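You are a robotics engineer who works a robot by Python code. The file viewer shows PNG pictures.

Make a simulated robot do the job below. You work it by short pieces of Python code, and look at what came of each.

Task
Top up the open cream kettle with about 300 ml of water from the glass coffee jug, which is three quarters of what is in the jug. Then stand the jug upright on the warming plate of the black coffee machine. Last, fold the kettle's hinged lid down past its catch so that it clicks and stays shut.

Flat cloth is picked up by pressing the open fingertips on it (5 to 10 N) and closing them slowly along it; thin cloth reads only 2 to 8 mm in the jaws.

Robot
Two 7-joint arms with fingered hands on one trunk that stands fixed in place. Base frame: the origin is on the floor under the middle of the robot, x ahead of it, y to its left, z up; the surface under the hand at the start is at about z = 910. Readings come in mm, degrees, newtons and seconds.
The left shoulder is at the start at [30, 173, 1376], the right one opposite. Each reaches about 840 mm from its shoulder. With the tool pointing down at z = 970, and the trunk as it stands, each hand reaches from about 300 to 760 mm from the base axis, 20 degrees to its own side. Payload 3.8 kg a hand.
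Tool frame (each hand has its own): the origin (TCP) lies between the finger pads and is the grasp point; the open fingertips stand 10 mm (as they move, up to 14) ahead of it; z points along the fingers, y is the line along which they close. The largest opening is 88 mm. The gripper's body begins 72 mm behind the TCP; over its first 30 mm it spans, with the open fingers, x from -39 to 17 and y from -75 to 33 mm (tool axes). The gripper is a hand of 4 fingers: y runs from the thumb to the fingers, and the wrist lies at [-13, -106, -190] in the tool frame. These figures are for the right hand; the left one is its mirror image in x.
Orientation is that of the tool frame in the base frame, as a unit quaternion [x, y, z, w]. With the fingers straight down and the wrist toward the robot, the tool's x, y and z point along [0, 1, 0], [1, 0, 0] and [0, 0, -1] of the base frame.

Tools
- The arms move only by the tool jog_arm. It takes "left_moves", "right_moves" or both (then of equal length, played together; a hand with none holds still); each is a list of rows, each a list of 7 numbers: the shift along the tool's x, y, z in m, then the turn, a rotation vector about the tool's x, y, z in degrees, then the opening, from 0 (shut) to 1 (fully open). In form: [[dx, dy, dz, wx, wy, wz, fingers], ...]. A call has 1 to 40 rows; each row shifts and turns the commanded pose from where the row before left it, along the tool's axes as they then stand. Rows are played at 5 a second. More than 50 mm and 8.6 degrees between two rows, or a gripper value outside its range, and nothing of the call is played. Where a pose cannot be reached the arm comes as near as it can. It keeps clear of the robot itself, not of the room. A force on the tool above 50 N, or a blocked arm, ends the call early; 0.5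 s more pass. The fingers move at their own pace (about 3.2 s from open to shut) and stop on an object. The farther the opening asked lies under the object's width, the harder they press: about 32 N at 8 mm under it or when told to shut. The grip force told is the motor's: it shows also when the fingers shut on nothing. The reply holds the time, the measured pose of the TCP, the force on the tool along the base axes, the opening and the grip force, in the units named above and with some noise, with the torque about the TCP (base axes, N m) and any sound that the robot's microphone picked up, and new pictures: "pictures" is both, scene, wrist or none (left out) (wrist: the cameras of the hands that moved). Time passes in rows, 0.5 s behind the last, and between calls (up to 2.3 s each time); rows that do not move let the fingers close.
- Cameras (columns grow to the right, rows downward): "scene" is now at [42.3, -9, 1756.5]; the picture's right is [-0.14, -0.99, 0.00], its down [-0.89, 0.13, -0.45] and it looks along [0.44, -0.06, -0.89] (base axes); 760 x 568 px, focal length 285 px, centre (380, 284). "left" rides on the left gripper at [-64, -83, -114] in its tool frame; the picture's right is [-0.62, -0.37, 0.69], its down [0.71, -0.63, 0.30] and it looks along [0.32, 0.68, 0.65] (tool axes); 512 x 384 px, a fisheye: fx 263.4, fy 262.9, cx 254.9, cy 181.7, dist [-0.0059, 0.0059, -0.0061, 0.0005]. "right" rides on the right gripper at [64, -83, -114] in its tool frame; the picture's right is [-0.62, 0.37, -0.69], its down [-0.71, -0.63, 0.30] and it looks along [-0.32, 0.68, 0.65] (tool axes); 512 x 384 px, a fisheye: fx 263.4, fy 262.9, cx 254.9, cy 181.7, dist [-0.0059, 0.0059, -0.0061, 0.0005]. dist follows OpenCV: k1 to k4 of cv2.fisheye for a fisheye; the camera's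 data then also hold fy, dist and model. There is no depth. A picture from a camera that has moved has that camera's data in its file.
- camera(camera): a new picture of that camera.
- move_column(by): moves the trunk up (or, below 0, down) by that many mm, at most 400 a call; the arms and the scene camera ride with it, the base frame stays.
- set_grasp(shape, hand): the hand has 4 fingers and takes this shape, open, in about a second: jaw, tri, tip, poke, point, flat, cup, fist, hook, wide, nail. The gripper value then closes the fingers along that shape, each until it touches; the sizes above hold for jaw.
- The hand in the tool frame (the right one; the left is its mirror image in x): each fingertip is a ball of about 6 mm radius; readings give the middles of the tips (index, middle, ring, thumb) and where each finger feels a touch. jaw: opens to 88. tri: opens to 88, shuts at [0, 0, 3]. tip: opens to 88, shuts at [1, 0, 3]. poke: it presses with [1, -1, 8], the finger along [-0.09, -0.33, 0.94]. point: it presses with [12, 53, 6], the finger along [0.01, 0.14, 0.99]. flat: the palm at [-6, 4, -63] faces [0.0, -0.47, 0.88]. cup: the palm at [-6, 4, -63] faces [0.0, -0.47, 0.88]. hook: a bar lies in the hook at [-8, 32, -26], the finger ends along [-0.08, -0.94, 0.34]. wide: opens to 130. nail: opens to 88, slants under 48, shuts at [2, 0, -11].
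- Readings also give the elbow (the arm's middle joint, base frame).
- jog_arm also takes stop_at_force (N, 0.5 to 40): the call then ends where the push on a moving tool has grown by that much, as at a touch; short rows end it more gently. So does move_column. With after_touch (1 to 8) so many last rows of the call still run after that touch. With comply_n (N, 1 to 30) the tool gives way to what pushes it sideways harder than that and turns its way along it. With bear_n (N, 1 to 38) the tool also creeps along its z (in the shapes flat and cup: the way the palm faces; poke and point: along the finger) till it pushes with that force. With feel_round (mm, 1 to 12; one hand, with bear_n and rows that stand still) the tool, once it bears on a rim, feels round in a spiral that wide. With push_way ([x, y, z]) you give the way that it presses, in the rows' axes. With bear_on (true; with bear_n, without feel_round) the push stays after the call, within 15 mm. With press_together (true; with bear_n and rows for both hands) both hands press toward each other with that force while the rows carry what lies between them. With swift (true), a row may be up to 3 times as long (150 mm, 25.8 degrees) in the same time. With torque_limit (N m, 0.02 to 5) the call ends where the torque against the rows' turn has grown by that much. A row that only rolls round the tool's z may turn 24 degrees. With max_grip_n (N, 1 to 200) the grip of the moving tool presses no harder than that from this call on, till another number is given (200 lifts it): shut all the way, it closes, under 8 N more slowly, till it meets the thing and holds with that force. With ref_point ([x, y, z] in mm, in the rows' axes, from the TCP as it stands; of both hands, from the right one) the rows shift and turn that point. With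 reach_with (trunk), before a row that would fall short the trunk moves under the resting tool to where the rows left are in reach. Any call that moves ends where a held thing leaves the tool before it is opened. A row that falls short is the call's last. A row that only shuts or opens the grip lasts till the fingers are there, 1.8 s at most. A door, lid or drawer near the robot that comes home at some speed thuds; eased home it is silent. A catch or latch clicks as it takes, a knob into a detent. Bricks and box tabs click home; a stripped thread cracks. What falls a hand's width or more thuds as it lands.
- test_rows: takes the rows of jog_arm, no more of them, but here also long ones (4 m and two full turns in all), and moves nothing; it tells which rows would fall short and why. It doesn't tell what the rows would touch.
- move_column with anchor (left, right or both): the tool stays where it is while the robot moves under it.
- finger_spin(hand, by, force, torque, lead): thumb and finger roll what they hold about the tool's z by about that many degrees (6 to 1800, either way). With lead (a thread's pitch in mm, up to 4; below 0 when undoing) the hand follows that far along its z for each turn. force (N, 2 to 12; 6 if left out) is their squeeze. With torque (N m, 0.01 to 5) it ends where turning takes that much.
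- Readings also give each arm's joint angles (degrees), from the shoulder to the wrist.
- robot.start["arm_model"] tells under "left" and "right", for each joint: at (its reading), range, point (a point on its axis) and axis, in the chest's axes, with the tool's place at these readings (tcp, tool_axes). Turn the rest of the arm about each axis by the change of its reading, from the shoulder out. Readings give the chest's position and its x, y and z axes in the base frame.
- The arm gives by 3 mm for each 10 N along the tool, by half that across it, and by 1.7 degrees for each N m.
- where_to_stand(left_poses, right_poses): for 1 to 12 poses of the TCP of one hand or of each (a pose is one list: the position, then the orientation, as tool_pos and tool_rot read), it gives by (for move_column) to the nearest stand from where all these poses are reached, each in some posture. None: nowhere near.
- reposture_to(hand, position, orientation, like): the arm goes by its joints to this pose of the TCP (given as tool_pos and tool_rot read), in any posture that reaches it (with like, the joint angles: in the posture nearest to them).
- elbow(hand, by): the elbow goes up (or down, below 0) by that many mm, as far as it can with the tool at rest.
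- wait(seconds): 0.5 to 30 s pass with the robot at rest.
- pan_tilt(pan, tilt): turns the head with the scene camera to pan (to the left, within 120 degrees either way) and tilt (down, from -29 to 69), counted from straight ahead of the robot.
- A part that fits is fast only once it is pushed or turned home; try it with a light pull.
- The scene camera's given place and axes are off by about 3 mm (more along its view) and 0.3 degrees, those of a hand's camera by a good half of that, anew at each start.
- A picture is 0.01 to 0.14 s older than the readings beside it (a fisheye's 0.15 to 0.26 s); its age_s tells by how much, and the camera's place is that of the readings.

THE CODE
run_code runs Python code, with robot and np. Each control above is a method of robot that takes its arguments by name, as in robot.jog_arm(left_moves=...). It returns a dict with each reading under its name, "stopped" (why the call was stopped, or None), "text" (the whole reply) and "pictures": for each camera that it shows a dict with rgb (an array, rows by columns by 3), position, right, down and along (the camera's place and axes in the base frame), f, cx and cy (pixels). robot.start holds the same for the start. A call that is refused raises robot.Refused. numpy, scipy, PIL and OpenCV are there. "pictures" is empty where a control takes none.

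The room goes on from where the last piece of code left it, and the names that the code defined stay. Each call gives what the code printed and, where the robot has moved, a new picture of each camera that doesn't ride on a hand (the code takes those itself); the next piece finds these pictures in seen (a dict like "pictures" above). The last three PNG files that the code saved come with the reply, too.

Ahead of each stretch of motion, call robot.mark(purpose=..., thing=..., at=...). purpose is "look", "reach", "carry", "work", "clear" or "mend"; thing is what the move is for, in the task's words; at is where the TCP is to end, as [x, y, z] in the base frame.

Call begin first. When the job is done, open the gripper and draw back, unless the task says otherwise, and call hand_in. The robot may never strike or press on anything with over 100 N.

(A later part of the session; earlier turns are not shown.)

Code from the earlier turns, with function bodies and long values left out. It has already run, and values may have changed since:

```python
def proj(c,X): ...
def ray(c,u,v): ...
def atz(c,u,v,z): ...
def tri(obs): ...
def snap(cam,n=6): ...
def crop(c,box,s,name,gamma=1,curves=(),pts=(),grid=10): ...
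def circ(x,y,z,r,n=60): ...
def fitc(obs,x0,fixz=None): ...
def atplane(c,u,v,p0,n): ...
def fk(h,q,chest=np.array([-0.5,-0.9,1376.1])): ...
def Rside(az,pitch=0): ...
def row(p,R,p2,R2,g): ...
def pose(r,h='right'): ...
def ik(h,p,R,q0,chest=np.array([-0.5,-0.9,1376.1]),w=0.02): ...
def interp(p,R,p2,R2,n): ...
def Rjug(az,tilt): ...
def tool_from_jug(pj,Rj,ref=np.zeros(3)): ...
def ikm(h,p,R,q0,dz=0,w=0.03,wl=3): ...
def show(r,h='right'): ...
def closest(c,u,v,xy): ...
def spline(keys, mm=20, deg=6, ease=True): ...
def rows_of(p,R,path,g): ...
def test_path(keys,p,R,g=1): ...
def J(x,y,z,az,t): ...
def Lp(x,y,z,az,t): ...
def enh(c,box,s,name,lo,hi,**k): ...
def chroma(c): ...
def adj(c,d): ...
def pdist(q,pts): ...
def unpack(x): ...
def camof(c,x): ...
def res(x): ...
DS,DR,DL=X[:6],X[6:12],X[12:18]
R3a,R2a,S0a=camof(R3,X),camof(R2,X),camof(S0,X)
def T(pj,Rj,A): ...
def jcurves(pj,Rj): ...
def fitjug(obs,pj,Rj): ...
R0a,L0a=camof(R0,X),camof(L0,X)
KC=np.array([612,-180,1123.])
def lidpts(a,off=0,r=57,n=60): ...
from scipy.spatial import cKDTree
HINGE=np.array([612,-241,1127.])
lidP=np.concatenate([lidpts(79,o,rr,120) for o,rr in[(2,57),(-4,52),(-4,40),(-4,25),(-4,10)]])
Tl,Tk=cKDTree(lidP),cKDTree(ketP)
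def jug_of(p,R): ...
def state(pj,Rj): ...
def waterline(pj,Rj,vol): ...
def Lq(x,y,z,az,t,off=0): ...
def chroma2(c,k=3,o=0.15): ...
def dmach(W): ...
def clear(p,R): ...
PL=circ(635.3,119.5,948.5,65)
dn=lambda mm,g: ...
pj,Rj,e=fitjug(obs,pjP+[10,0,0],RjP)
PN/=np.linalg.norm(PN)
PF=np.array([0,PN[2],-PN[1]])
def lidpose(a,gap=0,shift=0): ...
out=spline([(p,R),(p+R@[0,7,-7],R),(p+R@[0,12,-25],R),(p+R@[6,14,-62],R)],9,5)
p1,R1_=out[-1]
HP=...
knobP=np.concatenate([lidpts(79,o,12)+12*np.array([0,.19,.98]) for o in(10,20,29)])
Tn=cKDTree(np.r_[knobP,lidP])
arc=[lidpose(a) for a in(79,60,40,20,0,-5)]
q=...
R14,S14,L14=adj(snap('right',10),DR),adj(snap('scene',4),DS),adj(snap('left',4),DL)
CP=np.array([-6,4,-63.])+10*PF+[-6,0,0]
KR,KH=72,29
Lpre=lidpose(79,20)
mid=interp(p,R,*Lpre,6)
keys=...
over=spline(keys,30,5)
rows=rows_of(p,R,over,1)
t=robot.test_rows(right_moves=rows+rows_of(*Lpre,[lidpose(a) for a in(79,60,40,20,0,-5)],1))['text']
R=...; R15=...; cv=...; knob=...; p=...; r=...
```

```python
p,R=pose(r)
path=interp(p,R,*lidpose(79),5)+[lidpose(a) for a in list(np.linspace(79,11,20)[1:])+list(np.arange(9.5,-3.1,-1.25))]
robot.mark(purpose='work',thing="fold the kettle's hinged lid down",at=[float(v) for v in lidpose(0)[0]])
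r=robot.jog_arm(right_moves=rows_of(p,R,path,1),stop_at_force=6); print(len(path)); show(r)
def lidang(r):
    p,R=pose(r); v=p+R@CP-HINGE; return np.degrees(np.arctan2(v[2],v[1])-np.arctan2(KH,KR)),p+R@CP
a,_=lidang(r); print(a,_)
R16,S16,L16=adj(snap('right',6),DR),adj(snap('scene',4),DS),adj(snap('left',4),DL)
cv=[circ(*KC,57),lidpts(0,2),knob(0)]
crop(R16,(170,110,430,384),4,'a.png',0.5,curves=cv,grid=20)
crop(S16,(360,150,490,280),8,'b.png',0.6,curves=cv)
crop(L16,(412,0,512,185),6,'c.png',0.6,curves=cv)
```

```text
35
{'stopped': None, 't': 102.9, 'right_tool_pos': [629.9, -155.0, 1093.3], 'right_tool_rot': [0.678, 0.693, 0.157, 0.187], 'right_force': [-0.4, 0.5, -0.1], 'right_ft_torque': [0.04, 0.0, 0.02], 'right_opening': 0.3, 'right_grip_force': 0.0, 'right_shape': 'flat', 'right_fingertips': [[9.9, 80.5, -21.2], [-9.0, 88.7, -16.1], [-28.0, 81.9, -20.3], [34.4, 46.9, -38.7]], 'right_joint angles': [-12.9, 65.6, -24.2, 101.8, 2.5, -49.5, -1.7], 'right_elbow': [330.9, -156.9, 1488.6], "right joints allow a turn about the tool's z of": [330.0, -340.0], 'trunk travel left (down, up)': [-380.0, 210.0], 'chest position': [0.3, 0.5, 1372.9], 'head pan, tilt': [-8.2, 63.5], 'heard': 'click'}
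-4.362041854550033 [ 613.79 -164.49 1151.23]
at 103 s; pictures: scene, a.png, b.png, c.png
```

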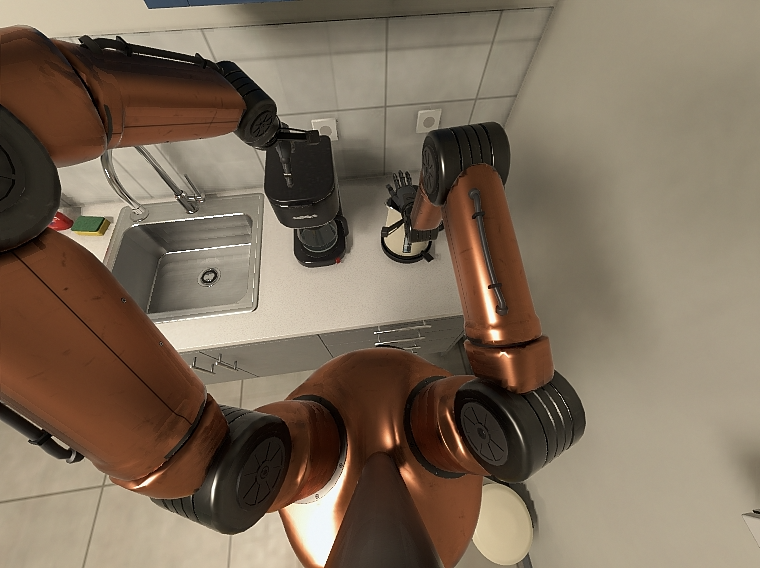

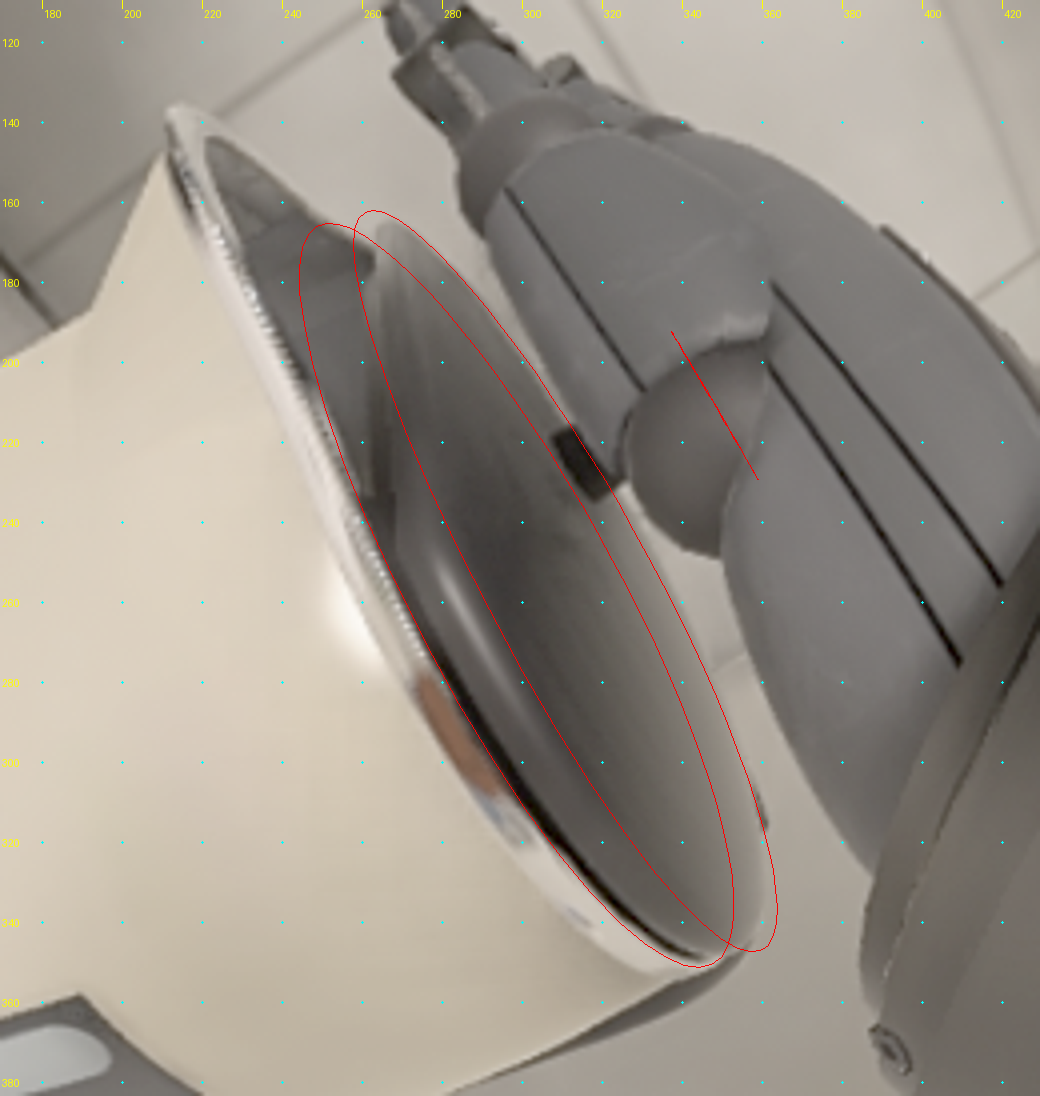

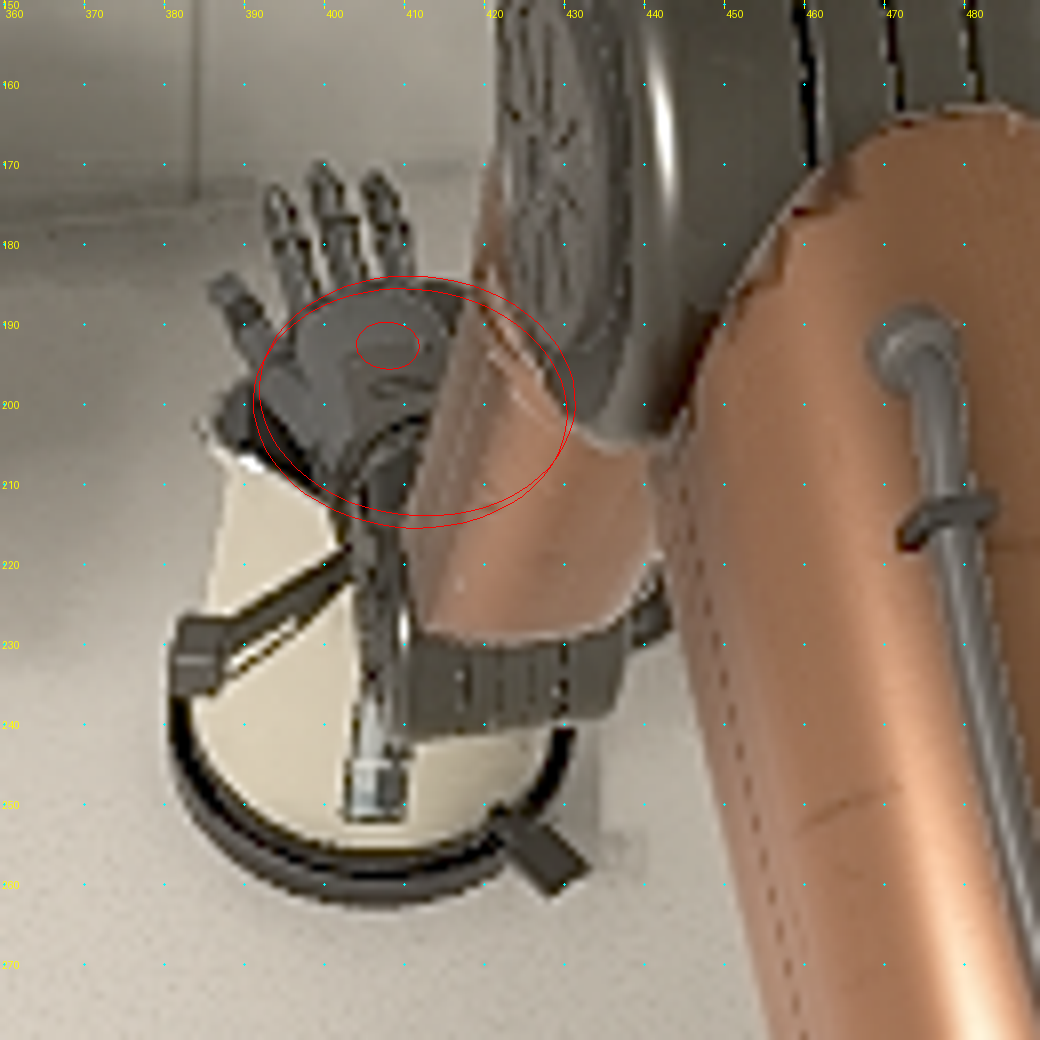

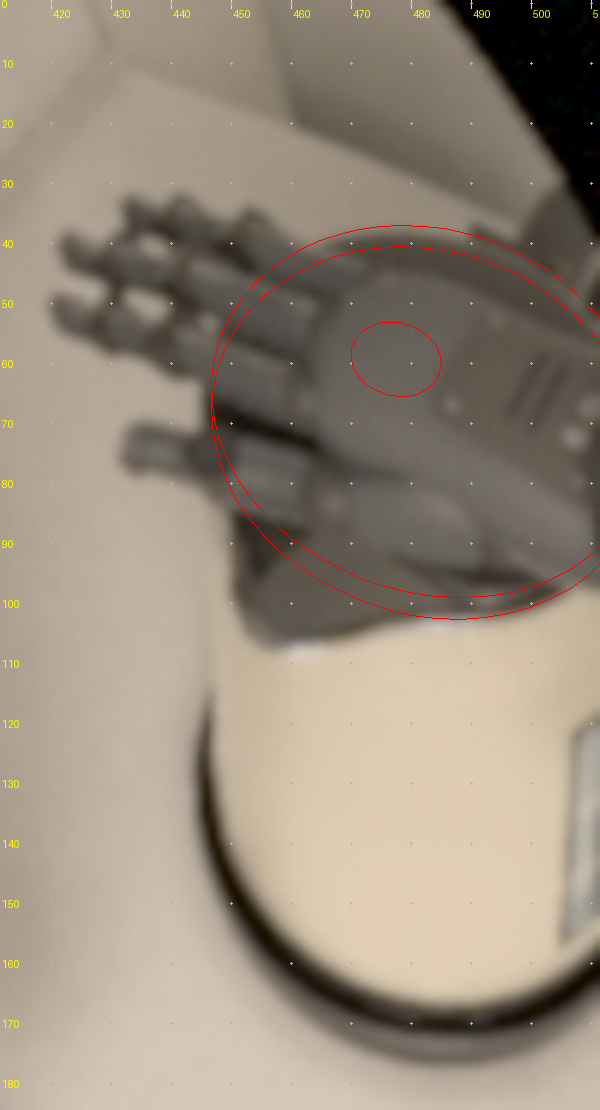

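```python
for c,u,v in[(R15,280,238),(R16,313,226)]:
    Xk=atplane(c,u,v,KC,[1,0,0]); d=Xk-HINGE; print(Xk,np.degrees(np.arctan2(d[2],d[1])),np.hypot(d[1],d[2]))
def oncyl(c,u,v,rr):
    w=ray(c,u,v); o=c['position'][:2]-KC[:2]; A_=w[:2]@w[:2]; B_=o@w[:2]; C_=o@o-rr**2
    return c['position']+w*(-B_-np.sqrt(B_**2-A_*C_))/A_
print('lid lower edge',[oncyl(R16,u,v,55.5) for u,v in[(278,275),(290,292),(305,313),(322,333),(335,344)]])
print('rim top',[oncyl(R16,u,v,56.5) for u,v in[(275.5,276),(287,294),(303,315),(320,335),(334,345.5)]])
crop(R16,(240,220,370,365),8,'a.png',0.7)
```

```text
[ 612.   -240.72 1201.66] 89.78590931170734 74.65670114939425
[ 612.   -165.74 1134.61] 5.775671178765193 75.64249219758295
lid lower edge [array([ 568.1 , -146.04, 1122.35]), array([ 563.97, -152.18, 1123.07]), array([ 559.73, -161.35, 1123.42]), array([ 556.82, -174.02, 1123.64]), array([ 556.9 , -186.64, 1123.75])]
rim top [array([ 567.39, -145.32, 1121.73]), array([ 563.15, -151.61, 1122.11]), array([ 558.85, -160.84, 1122.75]), array([ 555.89, -173.36, 1122.93]), array([ 555.77, -185.53, 1123.54])]
at 103 s; pictures: a.png
```

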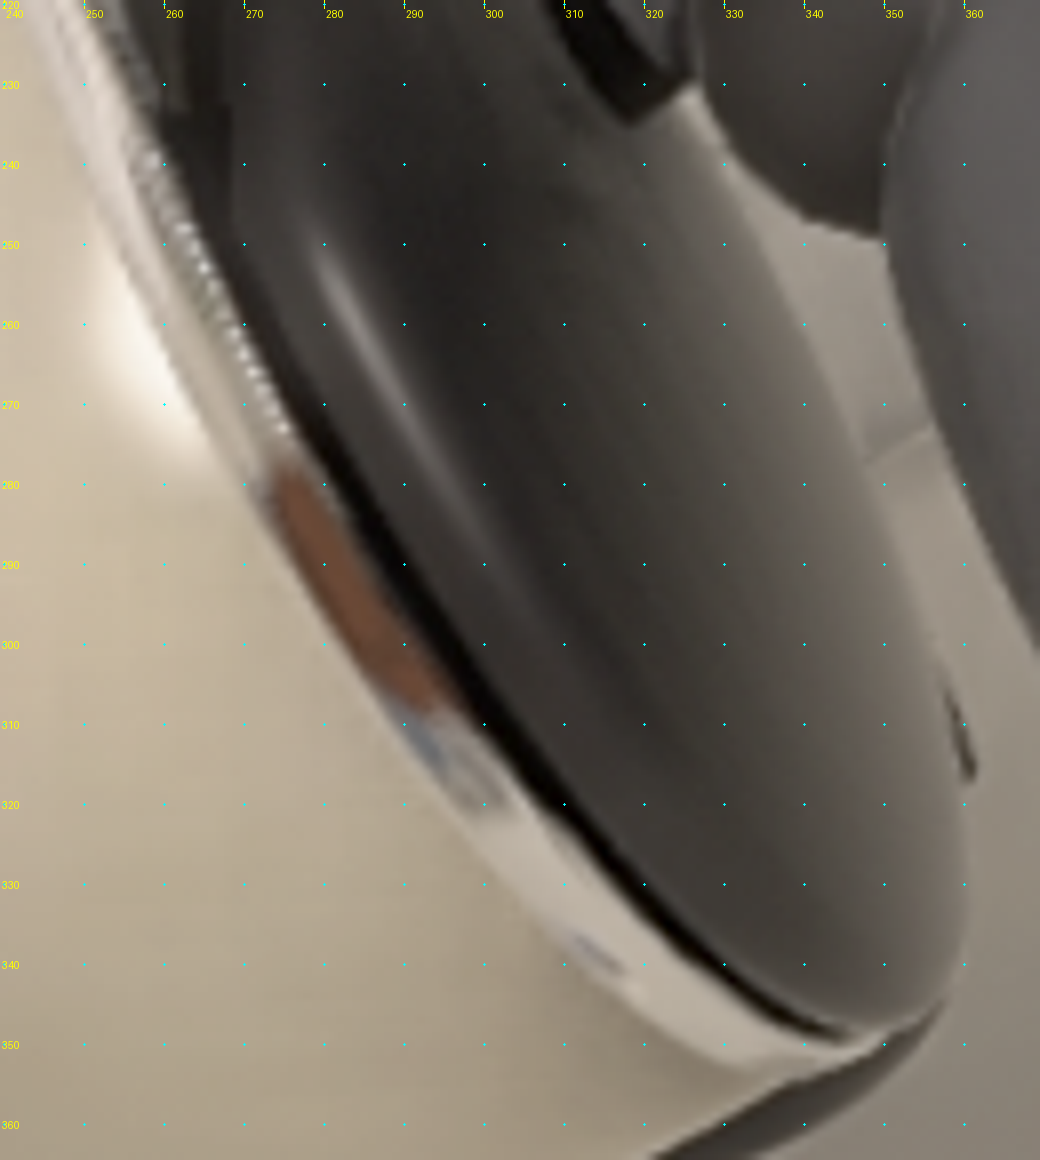

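```python
p,R=pose(r); end=p+np.array([-85,-110,150.])
path=spline([(p,R),(p+[-8,-6,50],R),(end,R)],24,5)
robot.mark(purpose='clear',thing="kettle's hinged lid",at=[float(v) for v in end])
r=robot.jog_arm(right_moves=rows_of(p,R,path,1)); show(r)
R17,S17,L17=adj(snap('right',6),DR),adj(snap('scene',6),DS),adj(snap('left',4),DL)
crop(R17,(0,0,512,384),2,'a.png',0.7,grid=0)
crop(S17,(255,130,520,345),5,'b.png',0.75,grid=0)
crop(L17,(300,0,512,320),4,'c.png',0.7,grid=0)
```

```text
{'stopped': None, 't': 106.0, 'right_tool_pos': [545.4, -263.7, 1242.4], 'right_tool_rot': [0.678, 0.693, 0.156, 0.186], 'right_force': [-0.6, -0.3, 0.7], 'right_ft_torque': [-0.02, -0.03, 0.01], 'right_opening': 0.3, 'right_grip_force': 0.1, 'right_shape': 'flat', 'right_fingertips': [[9.9, 80.5, -21.2], [-9.0, 88.7, -16.1], [-28.0, 81.9, -20.3], [34.4, 46.9, -38.7]], 'right_joint angles': [-8.5, 30.4, -29.2, 125.6, -18.1, -43.1, -1.0], 'right_elbow': [220.4, -254.9, 1624.8], "right joints allow a turn about the tool's z of": [350.0, -320.0], 'trunk travel left (down, up)': [-380.0, 210.0], 'chest position': [0.2, 0.3, 1372.9], 'head pan, tilt': [-8.2, 63.5]}
at 106 s; pictures: scene, a.png, b.png, c.png
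```

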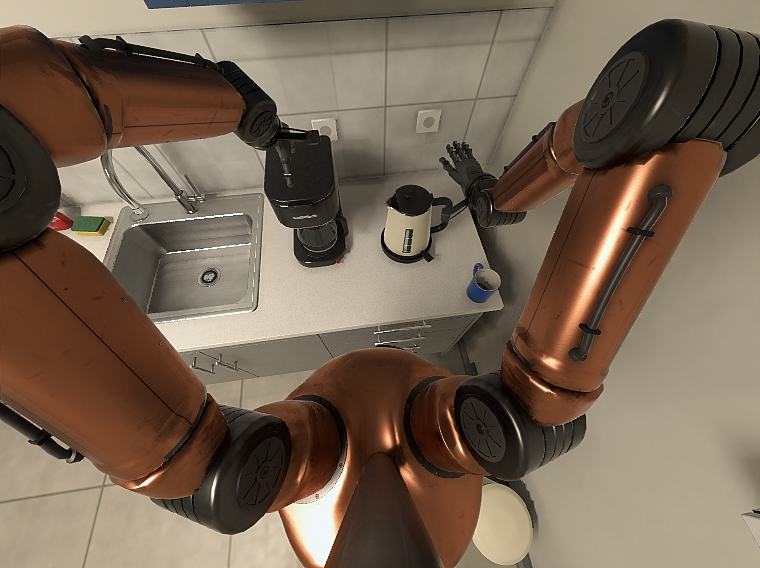

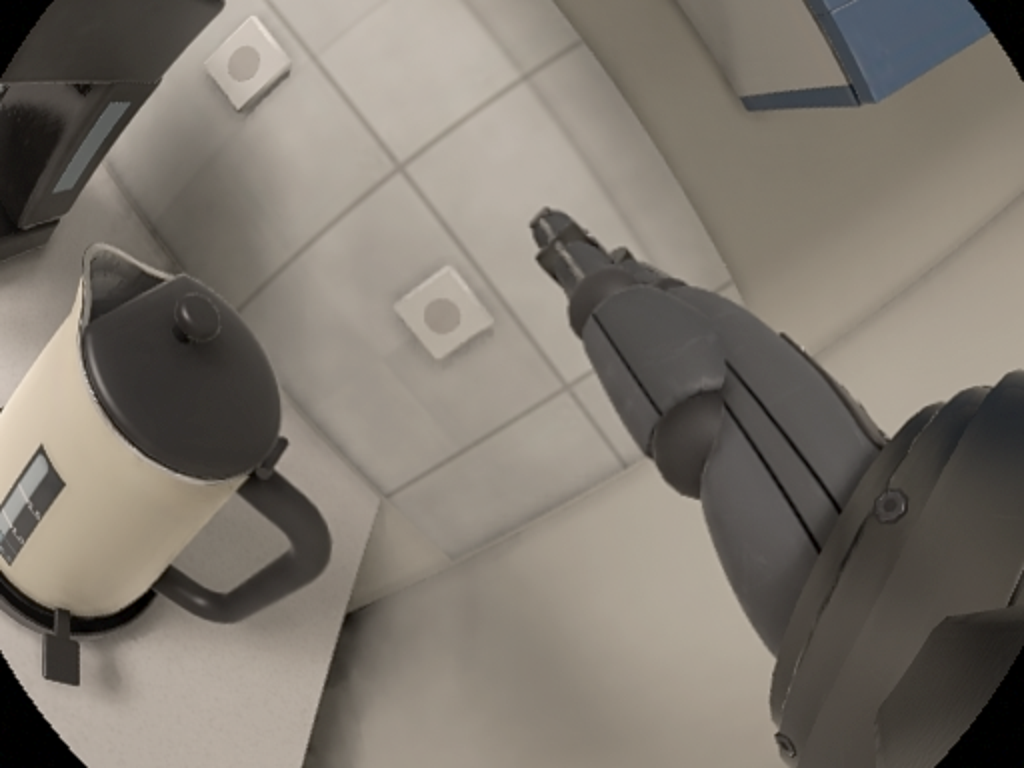

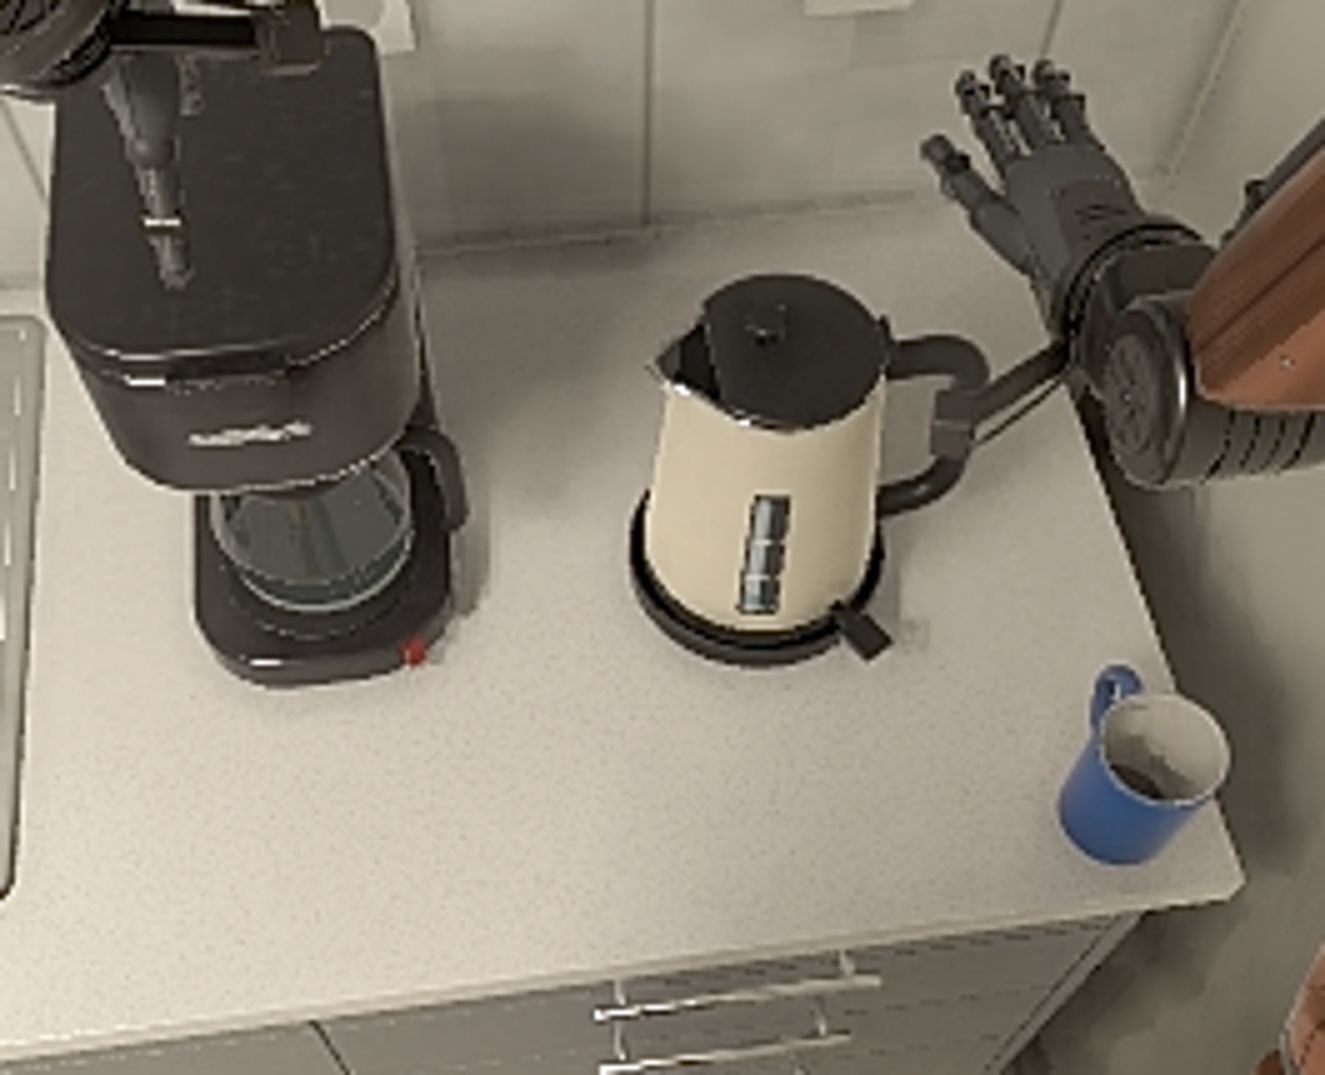

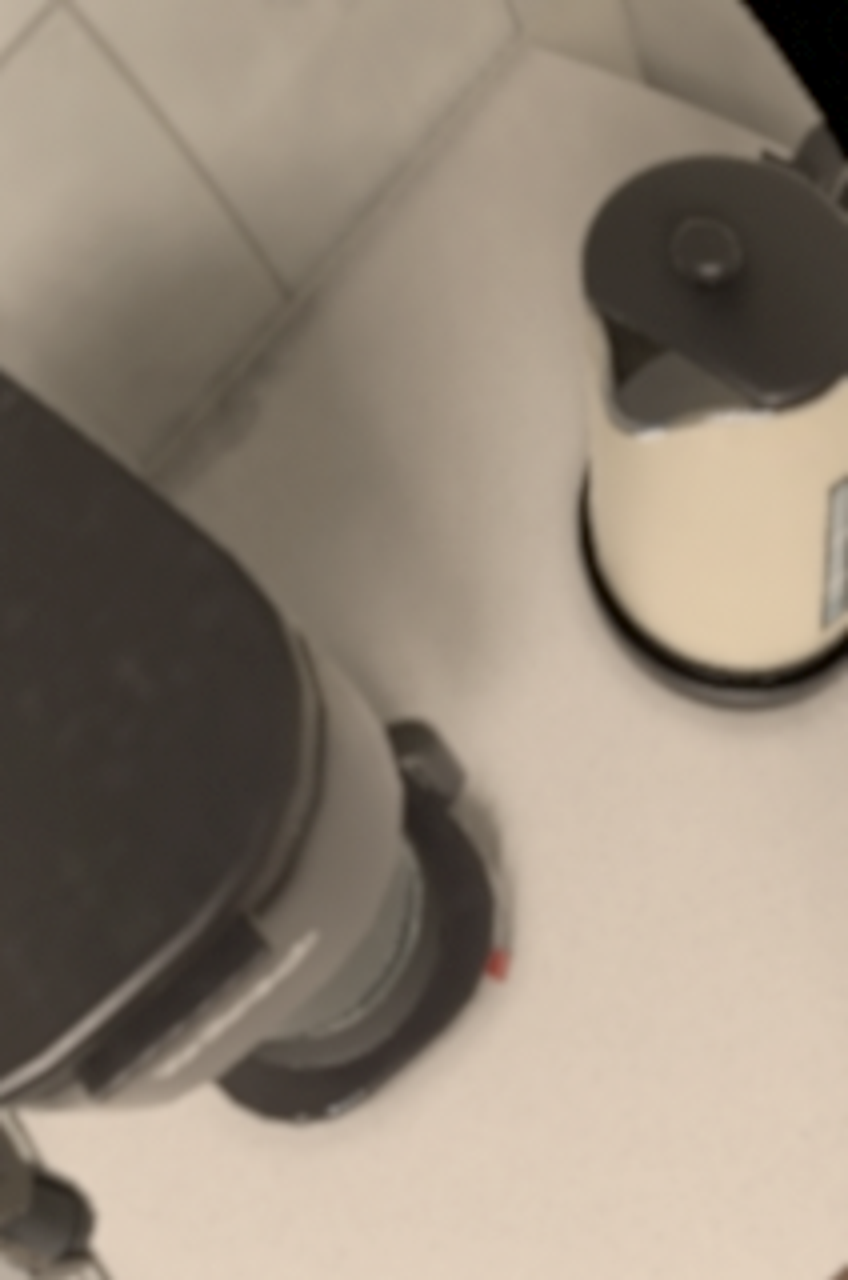

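Request:
hand_in()

```text
Handed in.
```

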